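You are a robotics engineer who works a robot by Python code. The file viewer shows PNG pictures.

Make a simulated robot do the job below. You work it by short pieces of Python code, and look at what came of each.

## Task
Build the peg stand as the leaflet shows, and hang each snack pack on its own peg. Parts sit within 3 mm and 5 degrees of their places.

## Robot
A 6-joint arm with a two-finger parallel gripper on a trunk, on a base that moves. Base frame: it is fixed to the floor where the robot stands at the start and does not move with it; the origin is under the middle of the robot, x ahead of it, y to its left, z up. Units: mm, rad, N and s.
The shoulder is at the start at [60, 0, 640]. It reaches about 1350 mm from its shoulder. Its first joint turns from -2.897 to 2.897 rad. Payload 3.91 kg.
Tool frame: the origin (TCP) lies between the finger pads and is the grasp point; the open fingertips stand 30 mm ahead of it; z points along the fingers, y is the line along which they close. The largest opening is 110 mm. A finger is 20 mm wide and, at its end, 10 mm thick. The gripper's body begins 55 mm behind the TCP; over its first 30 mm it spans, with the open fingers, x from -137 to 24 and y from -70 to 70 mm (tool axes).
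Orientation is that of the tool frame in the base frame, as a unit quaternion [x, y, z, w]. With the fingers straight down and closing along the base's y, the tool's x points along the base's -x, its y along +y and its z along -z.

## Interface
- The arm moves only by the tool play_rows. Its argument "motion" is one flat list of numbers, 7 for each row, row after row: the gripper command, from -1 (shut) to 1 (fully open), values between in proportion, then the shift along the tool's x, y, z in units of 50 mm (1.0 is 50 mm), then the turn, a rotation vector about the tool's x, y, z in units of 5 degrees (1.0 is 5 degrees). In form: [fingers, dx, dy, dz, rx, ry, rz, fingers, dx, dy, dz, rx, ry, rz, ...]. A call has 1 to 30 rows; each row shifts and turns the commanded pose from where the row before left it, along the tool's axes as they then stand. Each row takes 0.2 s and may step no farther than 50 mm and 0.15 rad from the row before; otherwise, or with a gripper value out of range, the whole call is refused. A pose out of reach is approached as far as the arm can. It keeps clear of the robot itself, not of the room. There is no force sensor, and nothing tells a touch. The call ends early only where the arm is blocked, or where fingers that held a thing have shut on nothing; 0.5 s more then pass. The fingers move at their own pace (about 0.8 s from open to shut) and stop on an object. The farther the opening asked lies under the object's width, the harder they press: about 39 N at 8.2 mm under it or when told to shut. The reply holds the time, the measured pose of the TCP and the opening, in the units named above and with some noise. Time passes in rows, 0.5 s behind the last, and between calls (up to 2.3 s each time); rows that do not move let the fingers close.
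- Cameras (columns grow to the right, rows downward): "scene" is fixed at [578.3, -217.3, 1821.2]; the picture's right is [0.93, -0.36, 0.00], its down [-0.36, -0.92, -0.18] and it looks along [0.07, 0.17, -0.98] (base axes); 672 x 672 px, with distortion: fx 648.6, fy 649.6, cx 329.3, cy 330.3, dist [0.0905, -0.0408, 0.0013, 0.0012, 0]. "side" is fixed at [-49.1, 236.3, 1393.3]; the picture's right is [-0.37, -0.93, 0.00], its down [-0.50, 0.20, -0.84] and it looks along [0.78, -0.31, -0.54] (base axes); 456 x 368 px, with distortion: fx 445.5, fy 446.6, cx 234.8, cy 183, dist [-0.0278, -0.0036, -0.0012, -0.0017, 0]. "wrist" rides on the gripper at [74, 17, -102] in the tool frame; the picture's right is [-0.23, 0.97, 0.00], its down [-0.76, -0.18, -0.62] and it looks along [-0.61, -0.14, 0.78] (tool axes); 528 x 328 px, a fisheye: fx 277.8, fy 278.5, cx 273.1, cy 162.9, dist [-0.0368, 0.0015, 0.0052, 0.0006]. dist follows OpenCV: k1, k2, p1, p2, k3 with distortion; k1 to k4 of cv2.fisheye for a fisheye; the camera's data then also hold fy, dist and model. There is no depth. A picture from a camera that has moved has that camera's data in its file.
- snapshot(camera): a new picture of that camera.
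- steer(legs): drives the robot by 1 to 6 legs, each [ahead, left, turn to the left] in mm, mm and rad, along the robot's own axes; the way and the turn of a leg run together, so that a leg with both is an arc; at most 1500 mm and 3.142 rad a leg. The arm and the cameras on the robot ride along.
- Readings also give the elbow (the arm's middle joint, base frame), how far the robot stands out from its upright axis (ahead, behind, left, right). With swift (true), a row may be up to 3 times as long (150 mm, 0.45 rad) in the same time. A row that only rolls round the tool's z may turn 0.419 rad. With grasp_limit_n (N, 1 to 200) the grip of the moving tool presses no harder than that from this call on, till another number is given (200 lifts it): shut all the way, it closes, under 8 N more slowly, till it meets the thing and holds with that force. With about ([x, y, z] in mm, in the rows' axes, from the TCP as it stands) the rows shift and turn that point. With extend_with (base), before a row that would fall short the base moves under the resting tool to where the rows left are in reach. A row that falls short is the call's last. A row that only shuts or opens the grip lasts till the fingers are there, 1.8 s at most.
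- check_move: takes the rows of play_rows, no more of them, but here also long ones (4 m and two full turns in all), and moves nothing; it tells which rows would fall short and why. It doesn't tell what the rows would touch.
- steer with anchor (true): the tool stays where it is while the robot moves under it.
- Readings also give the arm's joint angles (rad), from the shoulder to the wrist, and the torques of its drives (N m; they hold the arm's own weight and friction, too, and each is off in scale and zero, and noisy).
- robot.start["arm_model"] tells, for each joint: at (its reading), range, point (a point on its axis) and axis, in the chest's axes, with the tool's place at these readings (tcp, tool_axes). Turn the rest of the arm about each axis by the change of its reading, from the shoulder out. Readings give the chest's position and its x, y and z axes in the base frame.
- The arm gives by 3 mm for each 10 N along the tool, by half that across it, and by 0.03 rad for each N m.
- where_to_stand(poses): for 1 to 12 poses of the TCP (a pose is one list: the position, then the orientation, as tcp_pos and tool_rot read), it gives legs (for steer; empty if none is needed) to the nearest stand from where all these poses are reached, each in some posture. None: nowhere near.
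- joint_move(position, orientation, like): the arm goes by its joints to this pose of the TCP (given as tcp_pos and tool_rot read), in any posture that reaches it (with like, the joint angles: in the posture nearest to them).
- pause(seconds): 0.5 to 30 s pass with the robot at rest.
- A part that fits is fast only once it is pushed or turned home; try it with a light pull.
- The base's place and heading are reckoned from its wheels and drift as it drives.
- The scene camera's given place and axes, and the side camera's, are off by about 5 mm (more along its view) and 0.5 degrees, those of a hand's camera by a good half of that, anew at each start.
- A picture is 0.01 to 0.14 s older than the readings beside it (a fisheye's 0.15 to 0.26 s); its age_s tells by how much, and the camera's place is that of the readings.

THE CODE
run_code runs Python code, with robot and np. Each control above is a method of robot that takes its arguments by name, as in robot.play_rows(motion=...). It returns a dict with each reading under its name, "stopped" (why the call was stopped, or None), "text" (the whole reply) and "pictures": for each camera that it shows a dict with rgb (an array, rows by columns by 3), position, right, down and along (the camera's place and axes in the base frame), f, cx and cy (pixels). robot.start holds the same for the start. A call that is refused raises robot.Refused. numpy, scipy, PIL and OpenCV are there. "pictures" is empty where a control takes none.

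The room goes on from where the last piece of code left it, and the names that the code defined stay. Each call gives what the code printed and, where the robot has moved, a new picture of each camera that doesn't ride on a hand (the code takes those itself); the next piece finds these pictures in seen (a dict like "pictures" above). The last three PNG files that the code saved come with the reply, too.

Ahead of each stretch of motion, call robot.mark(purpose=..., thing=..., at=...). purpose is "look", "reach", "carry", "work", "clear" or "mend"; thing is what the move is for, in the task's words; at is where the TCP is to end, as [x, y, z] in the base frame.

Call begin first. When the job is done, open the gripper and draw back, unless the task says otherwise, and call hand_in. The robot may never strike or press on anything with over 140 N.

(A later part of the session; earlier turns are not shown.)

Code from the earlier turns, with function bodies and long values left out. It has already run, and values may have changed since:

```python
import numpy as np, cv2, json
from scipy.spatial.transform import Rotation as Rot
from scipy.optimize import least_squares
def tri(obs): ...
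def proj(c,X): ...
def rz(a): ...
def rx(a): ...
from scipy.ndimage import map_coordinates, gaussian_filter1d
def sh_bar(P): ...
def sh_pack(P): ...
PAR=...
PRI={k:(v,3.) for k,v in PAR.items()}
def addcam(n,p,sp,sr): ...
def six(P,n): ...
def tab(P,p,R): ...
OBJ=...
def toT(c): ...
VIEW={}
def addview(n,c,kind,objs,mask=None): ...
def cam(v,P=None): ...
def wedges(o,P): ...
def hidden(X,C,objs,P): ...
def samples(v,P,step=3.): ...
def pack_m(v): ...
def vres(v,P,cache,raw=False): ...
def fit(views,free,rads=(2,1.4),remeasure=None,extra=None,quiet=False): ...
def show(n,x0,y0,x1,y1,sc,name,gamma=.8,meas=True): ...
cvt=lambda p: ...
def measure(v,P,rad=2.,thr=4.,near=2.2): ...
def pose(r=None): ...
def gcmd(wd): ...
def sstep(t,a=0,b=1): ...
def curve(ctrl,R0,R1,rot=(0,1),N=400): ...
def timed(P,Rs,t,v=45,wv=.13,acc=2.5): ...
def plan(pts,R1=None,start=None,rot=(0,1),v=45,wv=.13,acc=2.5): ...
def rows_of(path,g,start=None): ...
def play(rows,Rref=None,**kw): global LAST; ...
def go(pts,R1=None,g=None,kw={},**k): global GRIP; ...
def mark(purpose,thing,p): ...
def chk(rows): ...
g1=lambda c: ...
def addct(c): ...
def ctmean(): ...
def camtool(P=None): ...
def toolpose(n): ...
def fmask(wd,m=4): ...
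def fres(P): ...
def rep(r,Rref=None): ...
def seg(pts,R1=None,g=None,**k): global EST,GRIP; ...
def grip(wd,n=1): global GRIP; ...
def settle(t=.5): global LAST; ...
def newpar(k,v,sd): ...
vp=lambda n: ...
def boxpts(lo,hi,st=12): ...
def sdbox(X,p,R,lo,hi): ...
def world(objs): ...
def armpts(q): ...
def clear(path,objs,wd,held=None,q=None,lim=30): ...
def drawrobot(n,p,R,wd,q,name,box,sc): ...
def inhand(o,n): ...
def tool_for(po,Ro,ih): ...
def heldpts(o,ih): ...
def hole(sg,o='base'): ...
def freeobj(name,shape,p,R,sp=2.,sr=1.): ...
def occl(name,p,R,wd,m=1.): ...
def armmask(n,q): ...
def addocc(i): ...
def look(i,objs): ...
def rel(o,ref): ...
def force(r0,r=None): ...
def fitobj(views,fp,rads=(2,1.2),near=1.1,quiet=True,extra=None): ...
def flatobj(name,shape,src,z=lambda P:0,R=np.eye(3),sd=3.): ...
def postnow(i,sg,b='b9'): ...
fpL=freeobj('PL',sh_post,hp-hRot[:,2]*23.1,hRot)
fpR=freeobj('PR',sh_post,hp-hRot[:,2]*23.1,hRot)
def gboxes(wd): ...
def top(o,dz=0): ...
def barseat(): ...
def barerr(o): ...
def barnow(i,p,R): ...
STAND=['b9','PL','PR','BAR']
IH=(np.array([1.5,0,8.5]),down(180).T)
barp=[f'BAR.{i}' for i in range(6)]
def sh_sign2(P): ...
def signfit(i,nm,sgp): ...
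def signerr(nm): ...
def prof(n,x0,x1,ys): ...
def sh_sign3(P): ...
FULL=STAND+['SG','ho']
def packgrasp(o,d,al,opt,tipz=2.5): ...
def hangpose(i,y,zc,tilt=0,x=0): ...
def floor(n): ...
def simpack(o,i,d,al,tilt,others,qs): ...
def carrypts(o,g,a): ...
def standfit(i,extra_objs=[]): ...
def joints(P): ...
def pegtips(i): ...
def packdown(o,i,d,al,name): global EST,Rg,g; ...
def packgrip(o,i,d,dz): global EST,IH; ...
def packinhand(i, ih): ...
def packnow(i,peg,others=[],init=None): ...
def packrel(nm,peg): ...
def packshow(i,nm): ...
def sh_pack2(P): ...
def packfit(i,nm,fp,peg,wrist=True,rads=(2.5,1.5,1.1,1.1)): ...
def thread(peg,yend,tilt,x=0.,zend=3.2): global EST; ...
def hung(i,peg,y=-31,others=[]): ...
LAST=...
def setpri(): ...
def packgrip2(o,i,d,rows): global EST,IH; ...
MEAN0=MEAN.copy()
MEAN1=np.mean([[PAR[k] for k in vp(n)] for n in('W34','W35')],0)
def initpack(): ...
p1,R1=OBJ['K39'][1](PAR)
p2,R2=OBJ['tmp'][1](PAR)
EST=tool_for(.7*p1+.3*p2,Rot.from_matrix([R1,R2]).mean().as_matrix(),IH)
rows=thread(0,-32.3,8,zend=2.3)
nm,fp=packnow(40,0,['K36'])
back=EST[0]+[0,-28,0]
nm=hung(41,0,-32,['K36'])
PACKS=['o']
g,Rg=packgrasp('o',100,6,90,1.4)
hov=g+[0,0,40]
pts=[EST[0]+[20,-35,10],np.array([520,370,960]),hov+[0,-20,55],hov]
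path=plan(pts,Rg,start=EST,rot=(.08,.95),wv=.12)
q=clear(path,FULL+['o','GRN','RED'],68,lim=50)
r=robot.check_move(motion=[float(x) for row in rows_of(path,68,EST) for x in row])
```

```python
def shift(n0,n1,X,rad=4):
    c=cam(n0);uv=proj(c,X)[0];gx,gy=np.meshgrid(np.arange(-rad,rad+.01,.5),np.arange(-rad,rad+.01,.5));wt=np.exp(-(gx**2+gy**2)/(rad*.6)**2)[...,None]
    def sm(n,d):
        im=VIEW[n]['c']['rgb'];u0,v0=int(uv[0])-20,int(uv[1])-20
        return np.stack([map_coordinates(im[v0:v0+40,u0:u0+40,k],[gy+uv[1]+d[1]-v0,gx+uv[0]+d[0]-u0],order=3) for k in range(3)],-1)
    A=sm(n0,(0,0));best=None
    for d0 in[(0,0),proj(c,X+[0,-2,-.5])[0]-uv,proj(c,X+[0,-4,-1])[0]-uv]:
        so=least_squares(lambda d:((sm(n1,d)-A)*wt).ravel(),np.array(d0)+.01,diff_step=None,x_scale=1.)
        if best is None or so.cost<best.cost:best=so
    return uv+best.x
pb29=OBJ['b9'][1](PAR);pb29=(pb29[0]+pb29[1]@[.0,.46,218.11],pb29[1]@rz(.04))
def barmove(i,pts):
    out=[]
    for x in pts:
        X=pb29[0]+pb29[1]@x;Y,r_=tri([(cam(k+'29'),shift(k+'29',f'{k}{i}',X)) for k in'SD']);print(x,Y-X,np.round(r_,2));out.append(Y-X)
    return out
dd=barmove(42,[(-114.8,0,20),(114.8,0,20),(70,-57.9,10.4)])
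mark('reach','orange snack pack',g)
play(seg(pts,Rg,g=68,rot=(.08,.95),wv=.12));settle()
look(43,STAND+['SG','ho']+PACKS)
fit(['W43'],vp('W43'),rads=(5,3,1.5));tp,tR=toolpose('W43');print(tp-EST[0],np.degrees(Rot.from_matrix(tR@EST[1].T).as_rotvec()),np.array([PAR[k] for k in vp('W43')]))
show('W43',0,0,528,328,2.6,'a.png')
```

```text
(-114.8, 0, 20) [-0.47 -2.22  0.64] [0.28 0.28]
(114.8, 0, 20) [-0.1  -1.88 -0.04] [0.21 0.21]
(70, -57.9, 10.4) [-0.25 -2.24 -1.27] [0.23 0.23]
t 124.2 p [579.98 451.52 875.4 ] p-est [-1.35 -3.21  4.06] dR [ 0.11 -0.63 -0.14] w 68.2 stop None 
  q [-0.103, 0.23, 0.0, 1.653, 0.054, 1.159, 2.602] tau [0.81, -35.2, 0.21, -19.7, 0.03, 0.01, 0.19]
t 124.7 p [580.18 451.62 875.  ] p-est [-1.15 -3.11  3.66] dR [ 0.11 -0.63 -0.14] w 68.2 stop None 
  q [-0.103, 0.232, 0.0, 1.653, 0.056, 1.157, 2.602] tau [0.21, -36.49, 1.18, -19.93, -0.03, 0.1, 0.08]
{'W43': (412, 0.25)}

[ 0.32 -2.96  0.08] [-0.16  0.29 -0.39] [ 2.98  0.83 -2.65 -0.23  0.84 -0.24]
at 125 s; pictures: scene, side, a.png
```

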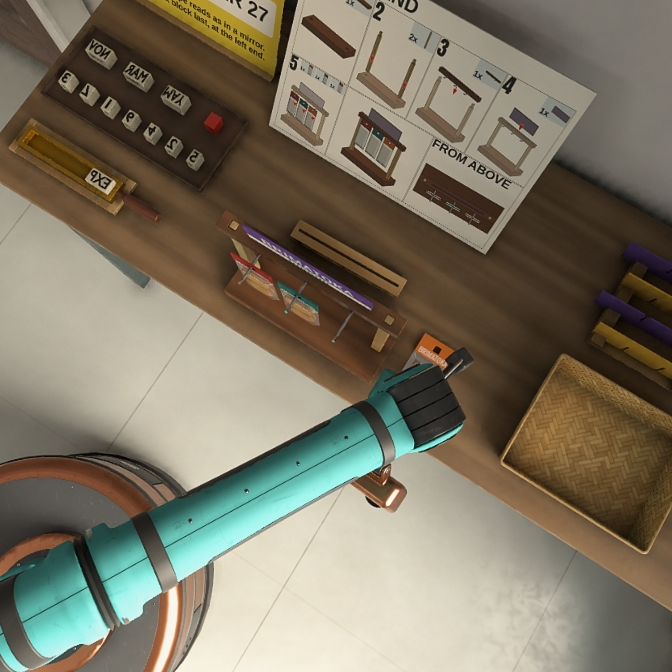

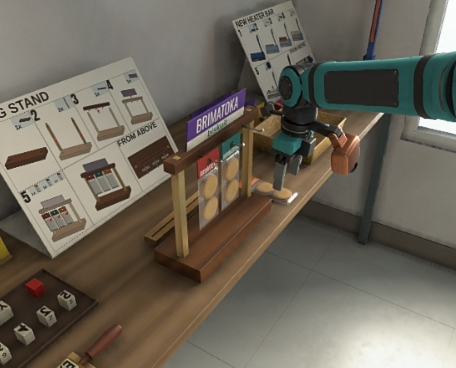

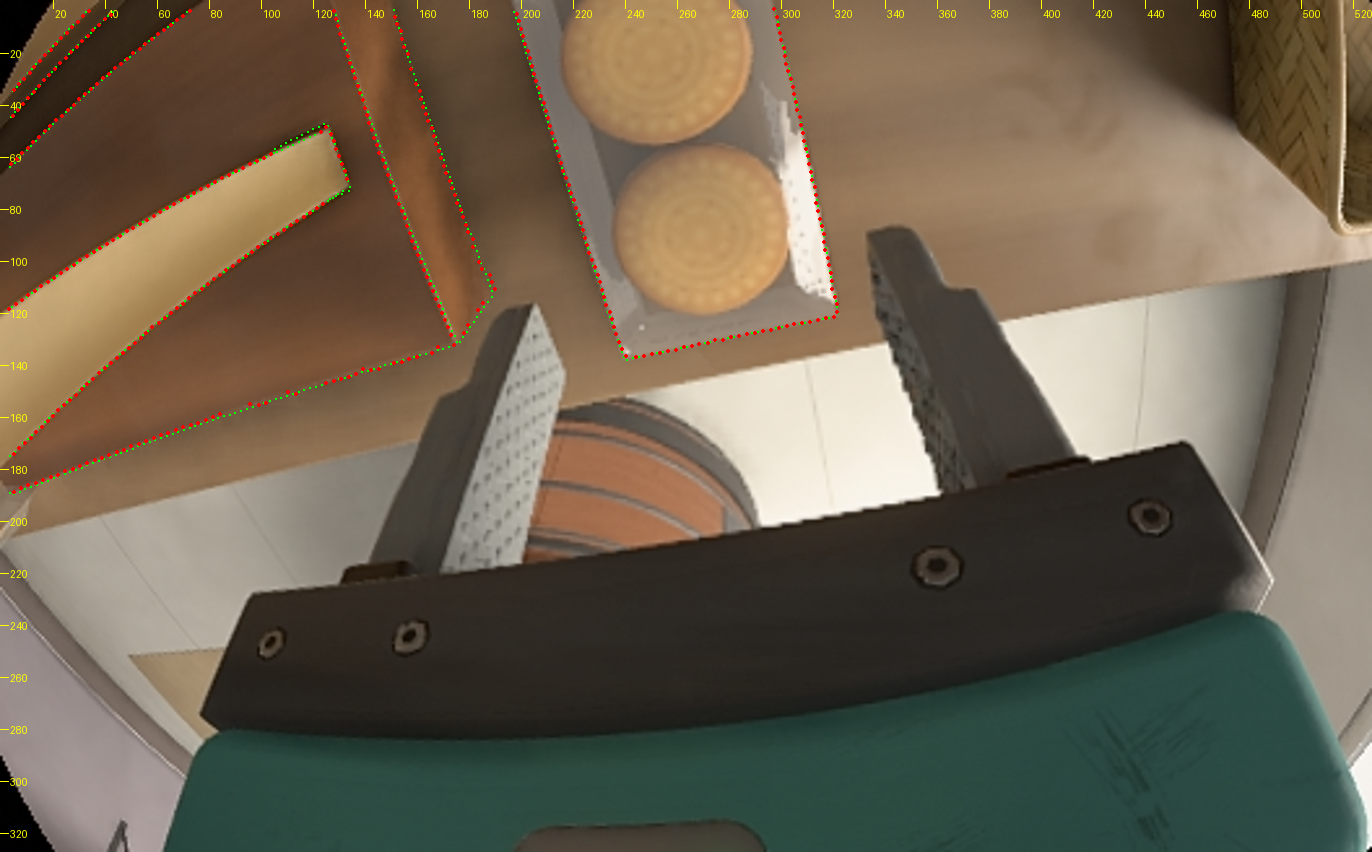

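```python
barp=freeobj('BAR',sh_bar,pb29[0]+[-.2,-1.85,.15],pb29[1]@rx(1.35),1.,.2)
EST=toolpose('W43');g,Rg=packgrasp('o',100,6,90,1.1);R0=LAST
mark('reach','orange snack pack',g)
packgrip2('o',44,100,seg([g+[0,0,22],g],Rg,v=14))
a_=tool_for(*hangpose(1,-69,12.5,7,1),IH);a=a_[0]
pts=[EST[0]+[0,0,55],EST[0]+[-3,-70,108],a+[30,-40,8],a+[0,-18,0],a]
path=plan(pts,a_[1],start=EST,rot=(.1,.85),wv=.11,v=42)
clear(path,FULL+['GRN','RED'],60,heldpts('o',IH),lim=45);print(robot.check_move(motion=[float(x) for row in rows_of(path,0,EST) for x in row])['text'])
```

```text
t 127.0 p [580.14 454.4  834.  ] p-est [-1.19 -0.36  2.96] dR [ 0.11 -1.02  0.31] w 59.5 stop None 
  q [-0.106, 0.251, 0.0, 1.702, 0.052, 1.084, 2.594] tau [0.65, -37.42, 1.08, -19.16, -0.25, 0.11, 0.1]
t 127.5 p [580.14 454.4  834.  ] p-est [-1.19 -0.36  2.96] dR [ 0.11 -1.02  0.31] w 59.5 stop None 
  q [-0.106, 0.251, 0.0, 1.702, 0.052, 1.084, 2.594] tau [0.4, -36.96, 0.67, -19.53, -0.11, 0.19, 0.11]
F [ 0.15  0.91 -0.09]
edge points in tool [array([ -0.12, -28.83,  26.87]), array([ 0.67, 31.16, 27.18])] [99.67 -0.21 37.93] [-6.26  0.25  0.77] (array([ 0.37,  0.07, -0.58]), array([-0.44, -0.06,  1.09]))
[ 1.   -0.22  1.05]
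rows 17 margin 0.23 step 0.23 [-0.08 -0.08  0.    2.32  2.35  0.83  0.6 ] [((6.0, 1.0), ('held', 'peg1')), ((9.3, 0.05), ('held', 'table')), ((12.7, 0.05), ('f+', 'table')), ((12.9, 0.05), ('f-', 'table')), ((19.0, 0.53), ('held', 'BAR0')), ((19.5, 0.05), ('F-', 'b90')), ((22.8, 0.51), ('held', 'PR0')), ((23.0, 0.12), ('f-', 'b90')), ((28.8, 1.0), ('held', 'GRN0')), ((31.0, 0.53), ('held', 'PR1')), ((32.1, 0.05), ('body', 'PR0')), ((32.9, 0.09), ('held', 'b90')), ((34.9, 0.05), ('wrist', 'BAR0')), ((36.6, 0.05), ('neck', 'BAR0'))]
every row is in reach
at 128 s; pictures: scene, side, a.png
```

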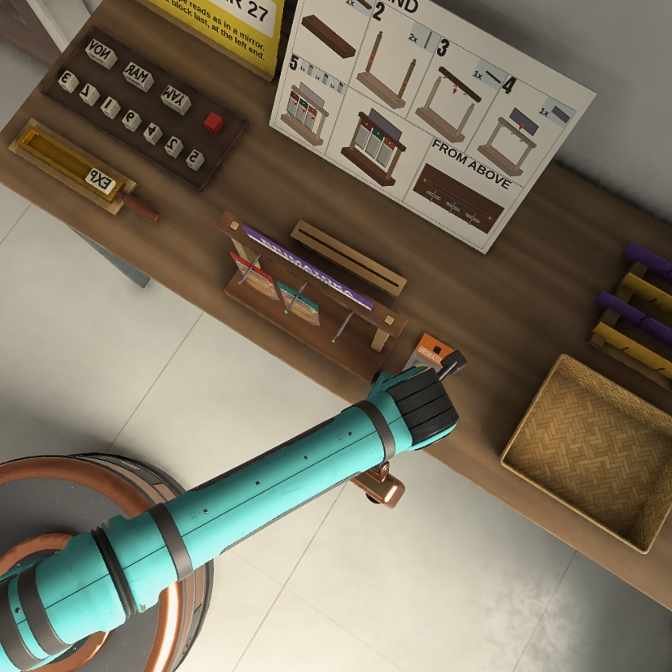

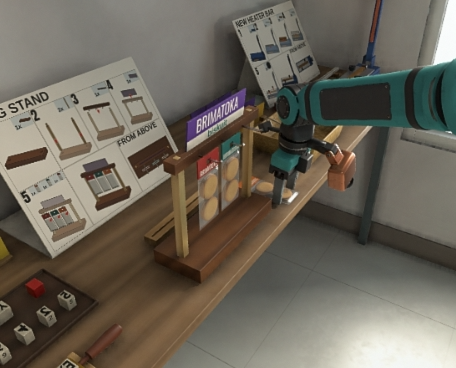

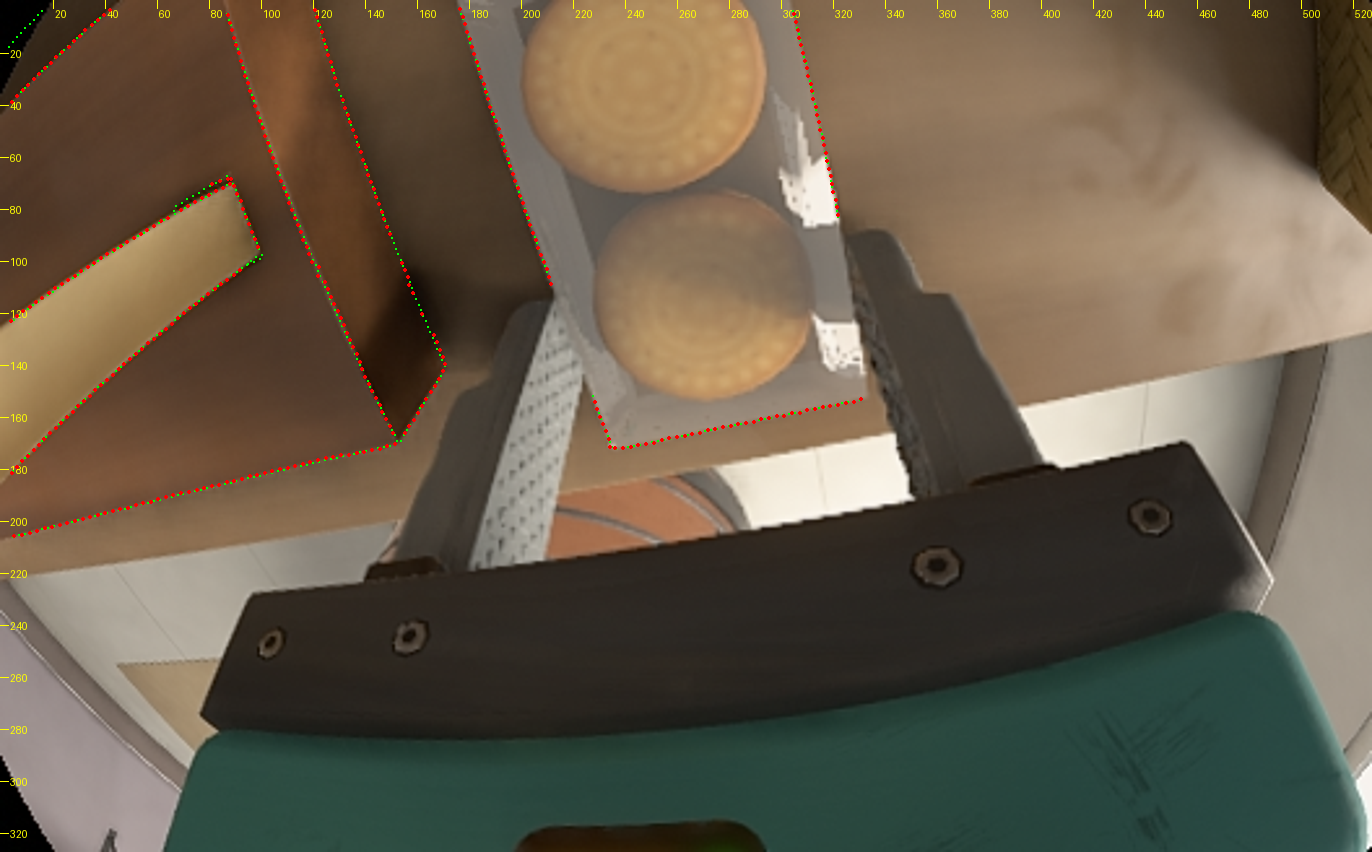

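```python
pts=[EST[0]+[0,0,55],EST[0]+[2,-75,108],a+[32,-42,8],a+[0,-18,0],a]
mark('carry','orange snack pack',tool_for(*hangpose(1,-32,1.5,7),IH)[0])
play(seg(pts,a_[1],rot=(.1,.85),wv=.11,v=42));settle()
MEAN=MEAN1
nm,fp=packnow(45,1,['K41'],initpack());x=packfit(45,nm,fp,1);packshow(45,nm);barmove(45,[(-114.8,0,20),(114.8,0,20)])
```

```text
t 131.7 p [450.49 399.3  928.2 ] p-est [-4.05 -1.4  -1.64] dR [ 0.52 -0.61 -0.28] w 59.0 stop None 
  q [-0.087, -0.093, 0.0, 2.332, 2.375, 0.831, 0.576] tau [-0.26, -15.75, 1.41, -18.59, 0.41, 1.23, 0.16]
t 132.2 p [450.37 399.64 928.  ] p-est [-4.17 -1.06 -1.84] dR [ 0.5  -0.69 -0.05] w 59.0 stop None 
  q [-0.087, -0.093, 0.0, 2.332, 2.375, 0.831, 0.576] tau [0.86, -17.14, 1.28, -18.01, 0.43, 1.37, 0.18]
by wrist: tmp hole rel. peg [ -2.17 -67.95  13.31] rot [-6.77 -0.69  0.05]
K45 hole rel. peg [ -0.8  -68.45   9.38] rot [-6.14 -0.03 -0.01]
(-114.8, 0, 20) [-0.45 -2.24  0.62] [0.25 0.25]
(114.8, 0, 20) [-0.1  -1.89 -0.04] [0.21 0.21]
at 132 s; pictures: scene, side, a.png, b.png
```

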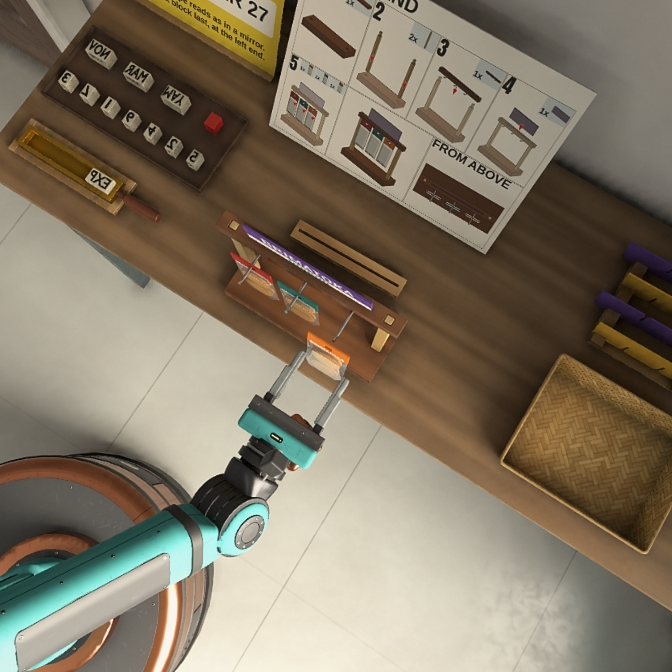

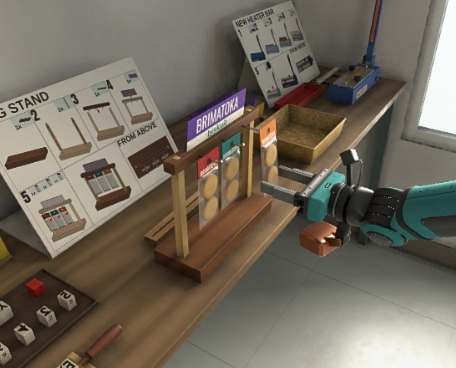

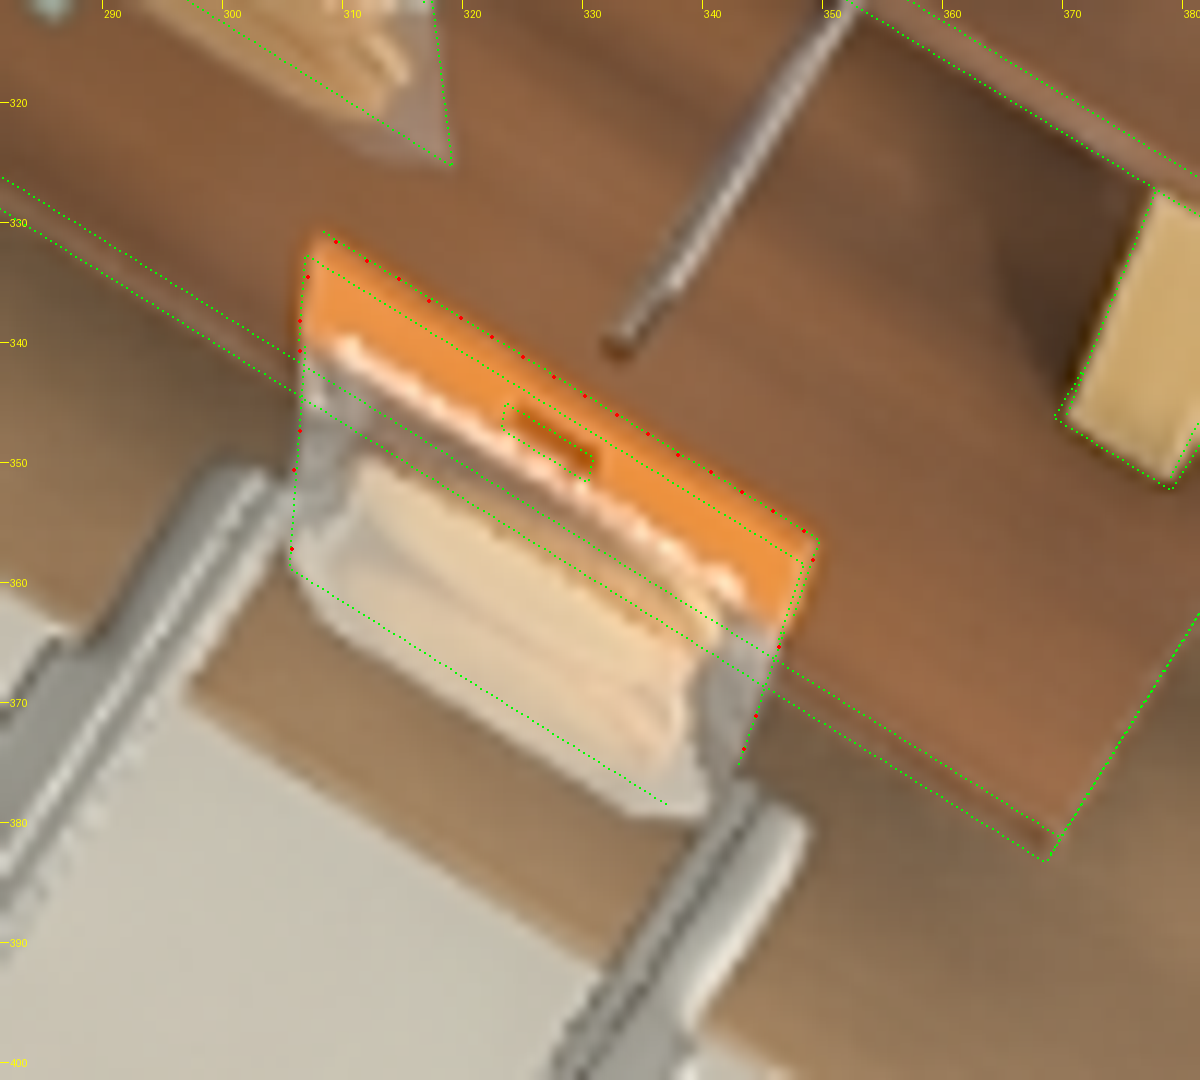

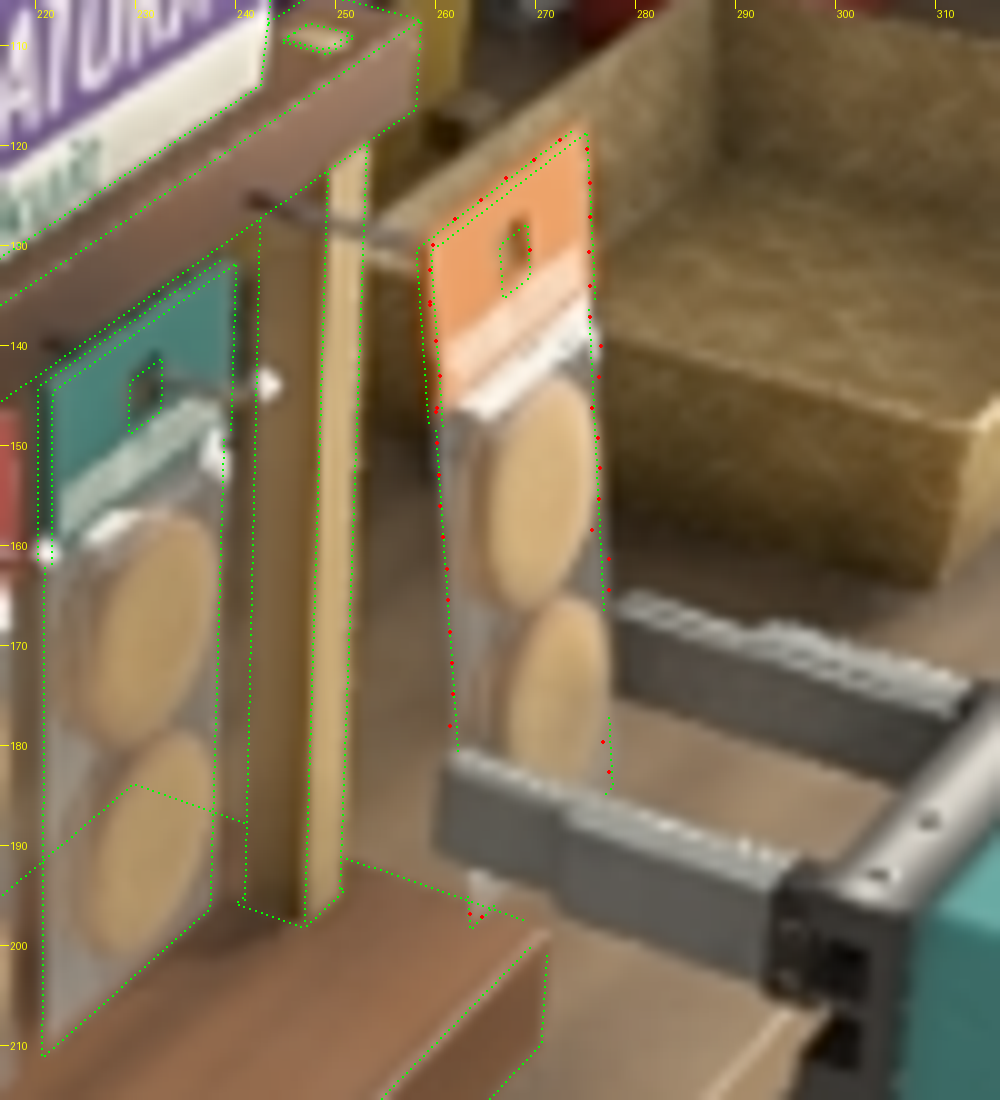

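```python
import inspect
print(EST, pose())
```

```text
(array([454.54, 400.7 , 929.84]), array([[ 0.01,  1.  ,  0.01],
       [ 0.01, -0.01,  1.  ],
       [ 1.  , -0.01, -0.01]])) (array([450.37, 399.64, 928.  ]), array([[ 0.  ,  1.  ,  0.01],
       [ 0.  , -0.01,  1.  ],
       [ 1.  , -0.  , -0.  ]]))
at 132 s; pictures: none, as the robot has not moved
```

```python
p1,R1=OBJ['K45'][1](PAR);p2,R2=OBJ['tmp'][1](PAR)
EST=tool_for(.7*p1+.3*p2,Rot.from_matrix([R1,R2]).mean().as_matrix(),IH);print(EST)
rows=thread(1,-32,7,zend=2.3);print(np.round(rows,3))
mark('carry','orange snack pack',EST[0]);play(rows);settle()
nm,fp=packnow(46,1,['K41']);packfit(46,nm,fp,1);packshow(46,nm)
```

```text
(array([452.98, 402.41, 927.56]), array([[ 0.01,  1.  ,  0.01],
       [ 0.  , -0.01,  1.  ],
       [ 1.  , -0.01, -0.  ]]))
every row is in reach
[[-1.   -0.02  0.01  0.01 -0.01 -0.11  0.07]
 [-1.    0.03 -0.    0.07  0.    0.    0.  ]
 [-1.    0.   -0.    0.07  0.    0.    0.  ]
 [-1.   -0.01 -0.    0.06  0.    0.    0.  ]
 [-1.   -0.03 -0.    0.06  0.    0.    0.  ]
 [-1.   -0.03 -0.    0.06  0.    0.    0.  ]
 [-1.   -0.01 -0.    0.08  0.    0.    0.  ]
 [-1.   -0.   -0.    0.1   0.    0.    0.  ]
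 [-1.   -0.   -0.    0.1   0.    0.    0.  ]
 [-1.   -0.01 -0.    0.07  0.    0.    0.  ]
 [-1.   -0.04  0.    0.03  0.    0.    0.  ]]
t 134.7 p [451.79 435.84 921.5 ] p-est [-1.98 -2.13  0.86] dR [ 0.14 -0.22 -0.2 ] w 59.0 stop None 
  q [-0.122, -0.035, 0.0, 2.285, 2.417, 0.815, 0.55] tau [0.45, -19.21, 0.91, -19.05, 0.46, 1.47, 0.08]
t 135.2 p [451.77 435.98 921.7 ] p-est [-2.   -1.99  1.06] dR [ 0.17 -0.15  0.03] w 59.0 stop None 
  q [-0.122, -0.035, 0.0, 2.285, 2.417, 0.815, 0.55] tau [0.78, -19.68, 1.35, -18.73, 0.47, 1.53, 0.11]
by wrist: tmp hole rel. peg [  0.62 -32.66   4.88] rot [-7.09 -0.13  0.12]
K46 hole rel. peg [  1.9  -32.82   0.48] rot [-7.03  0.6  -0.11]
at 135 s; pictures: scene, side, a.png, b.png
```

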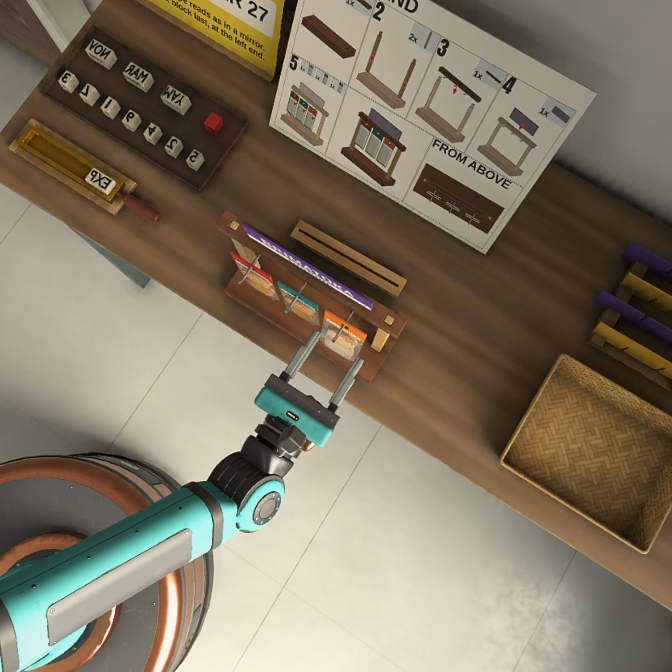

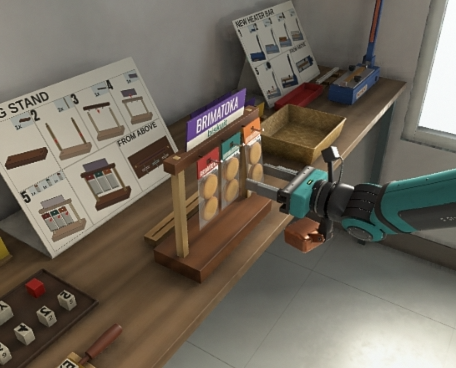

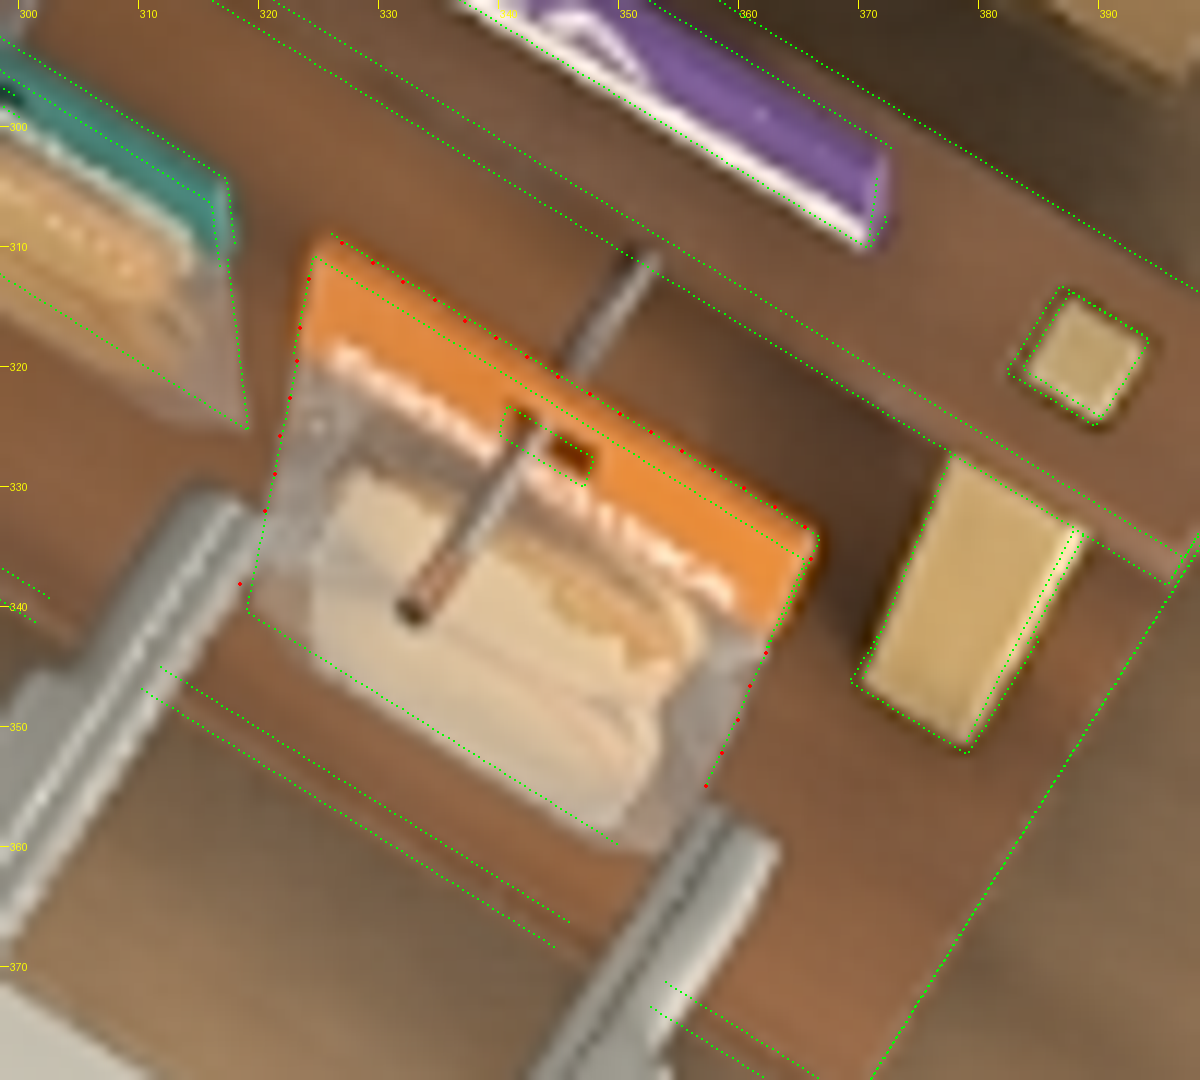

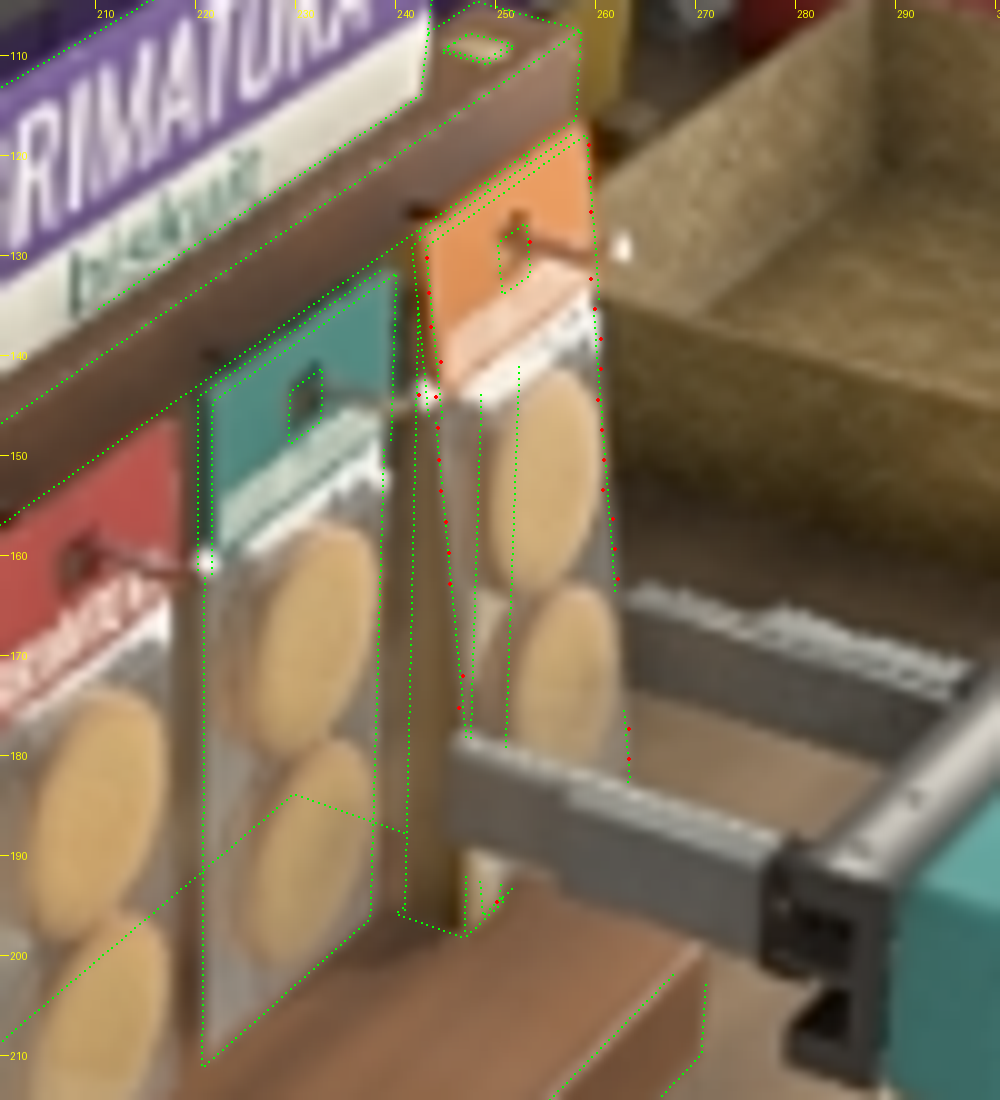

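```python
p0=EST[0]+[-1.4,0.3,-0.2];back=p0+[0,-28,0]
mark('clear','orange snack pack',back)
play(seg([p0],v=3,acc=1)+grip(0)+grip(68)+seg([back],v=14,acc=1.5));settle(1.5)
nm=hung(47,1,-32,['K41']);packshow(47,nm)
```

```text
t 137.3 p [451.67 407.54 924.2 ] p-est [-0.69 -2.73  3.76] dR [-0.27 -0.43 -0.04] w 68.3 stop None 
  q [-0.096, -0.077, 0.0, 2.325, 2.381, 0.819, 0.572] tau [0.73, -17.19, 0.93, -18.69, 0.43, 1.25, 0.15]
t 138.9 p [451.53 407.52 924.  ] p-est [-0.83 -2.75  3.56] dR [-0.22 -0.53 -0.3 ] w 68.3 stop None 
  q [-0.096, -0.077, 0.0, 2.325, 2.379, 0.819, 0.572] tau [0.39, -16.78, 0.53, -18.57, 0.39, 1.28, 0.02]
K47 hole rel. peg [  0.48 -32.64   0.69] rot [1.51 0.8  0.2 ]
at 140 s; pictures: scene, side, a.png, b.png
```

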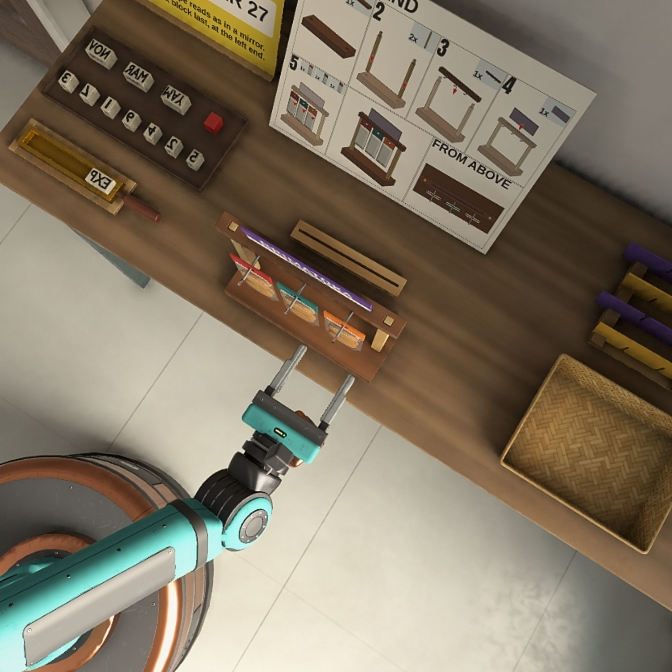

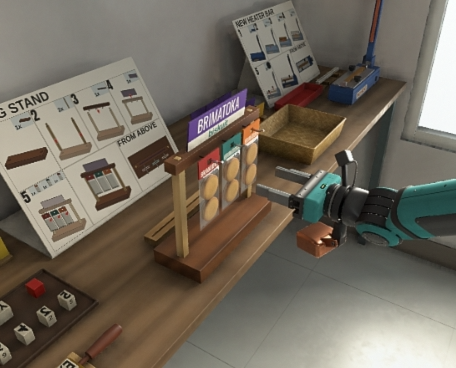

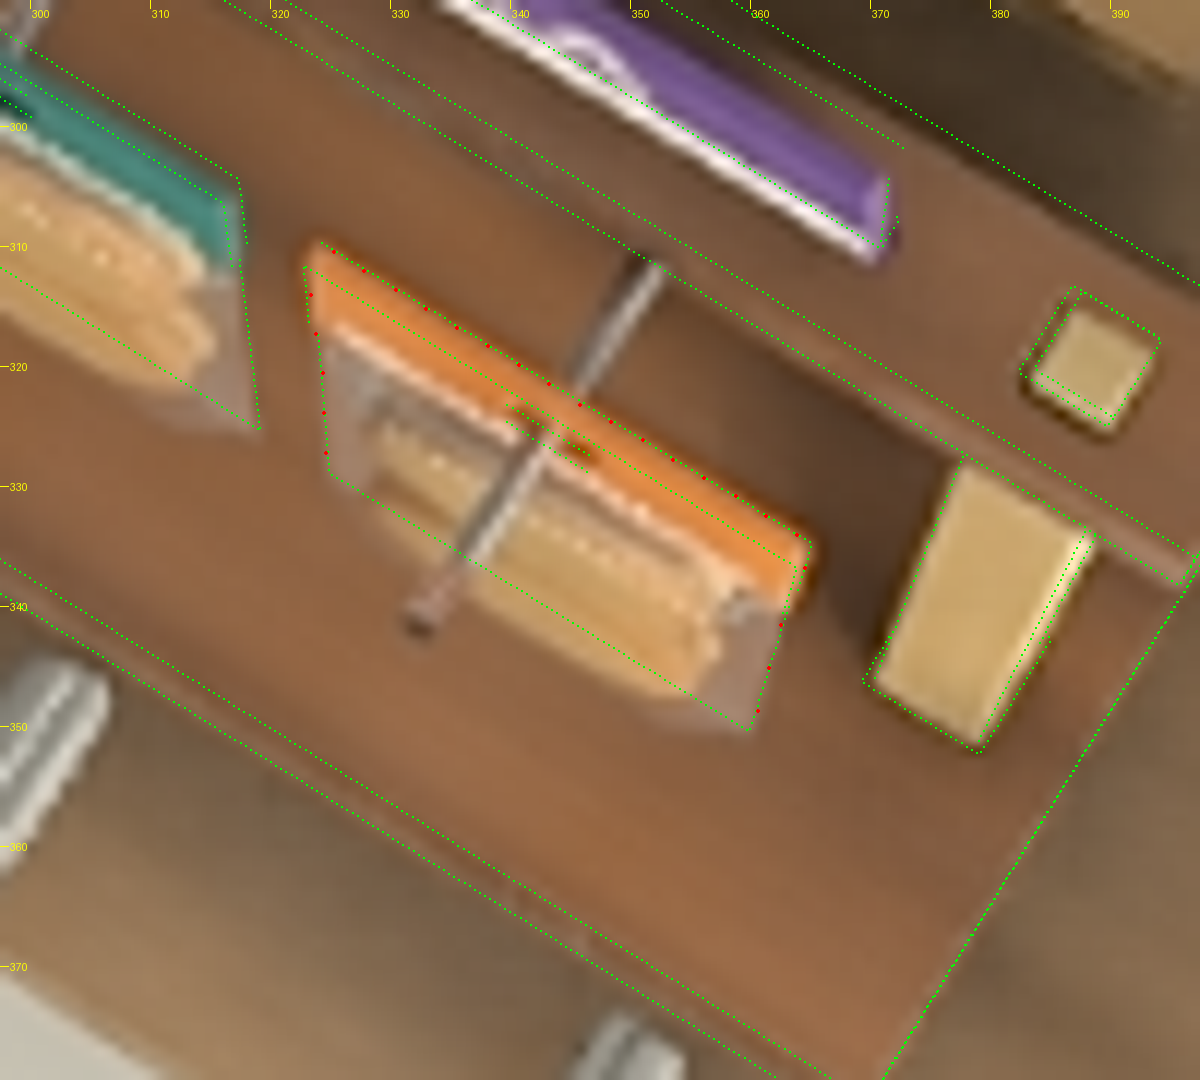

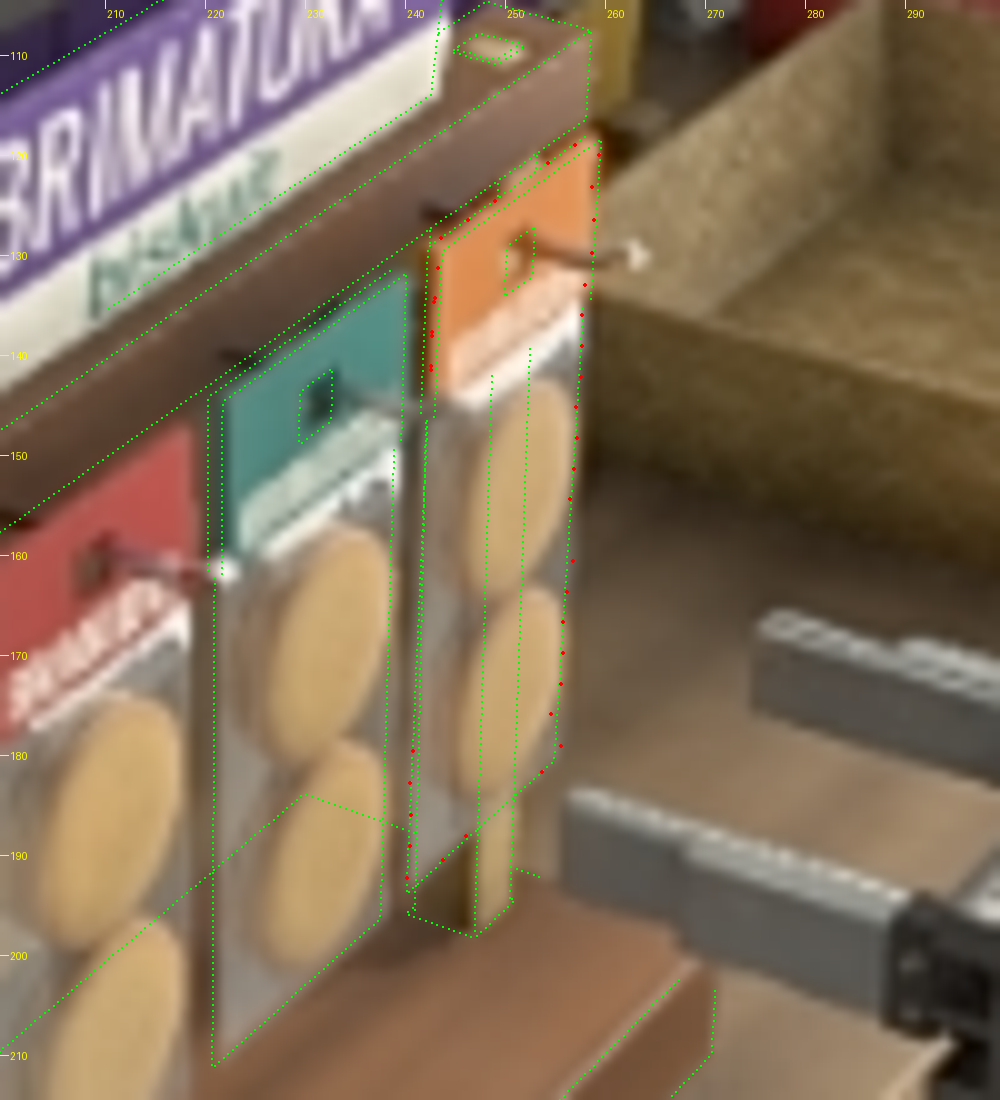

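```python
look(48,STAND+['SG','K36','K41','K47'])
print('bar shift since view 29');barmove(42,[(-114.8,0,20),(114.8,0,20)]);barmove(48,[(-114.8,0,20),(114.8,0,20)])
print({k:round(PAR[k],2) for k in barp+fpL+fpR+[f'SG.{k}' for k in range(6)]})
SAVE48=dict(PAR)
show('S48',205,200,420,390,6,'a.png');show('D48',150,80,280,270,6,'b.png')
```

```text
bar shift since view 29
(-114.8, 0, 20) [-0.47 -2.22  0.64] [0.28 0.28]
(114.8, 0, 20) [-0.1  -1.88 -0.04] [0.21 0.21]
(-114.8, 0, 20) [-0.52 -4.22  0.45] [0.22 0.22]
(114.8, 0, 20) [-0.   -2.85 -0.23] [0.11 0.11]
{'BAR.0': 0.0, 'BAR.1': 0.0, 'BAR.2': 0.0, 'BAR.3': 0.0, 'BAR.4': 0.0, 'BAR.5': 0.0, 'PL.0': np.float64(-0.02), 'PL.1': np.float64(0.45), 'PL.2': np.float64(-0.01), 'PL.3': np.float64(0.5), 'PL.4': np.float64(0.11), 'PL.5': np.float64(0.56), 'PR.0': np.float64(0.26), 'PR.1': np.float64(0.16), 'PR.2': np.float64(-0.65), 'PR.3': np.float64(0.17), 'PR.4': np.float64(0.19), 'PR.5': np.float64(0.04), 'SG.0': np.float64(0.33), 'SG.1': np.float64(-7.92), 'SG.2': np.float64(0.33), 'SG.3': np.float64(5.65), 'SG.4': np.float64(0.4), 'SG.5': np.float64(0.19)}
at 140 s; pictures: a.png, b.png
```

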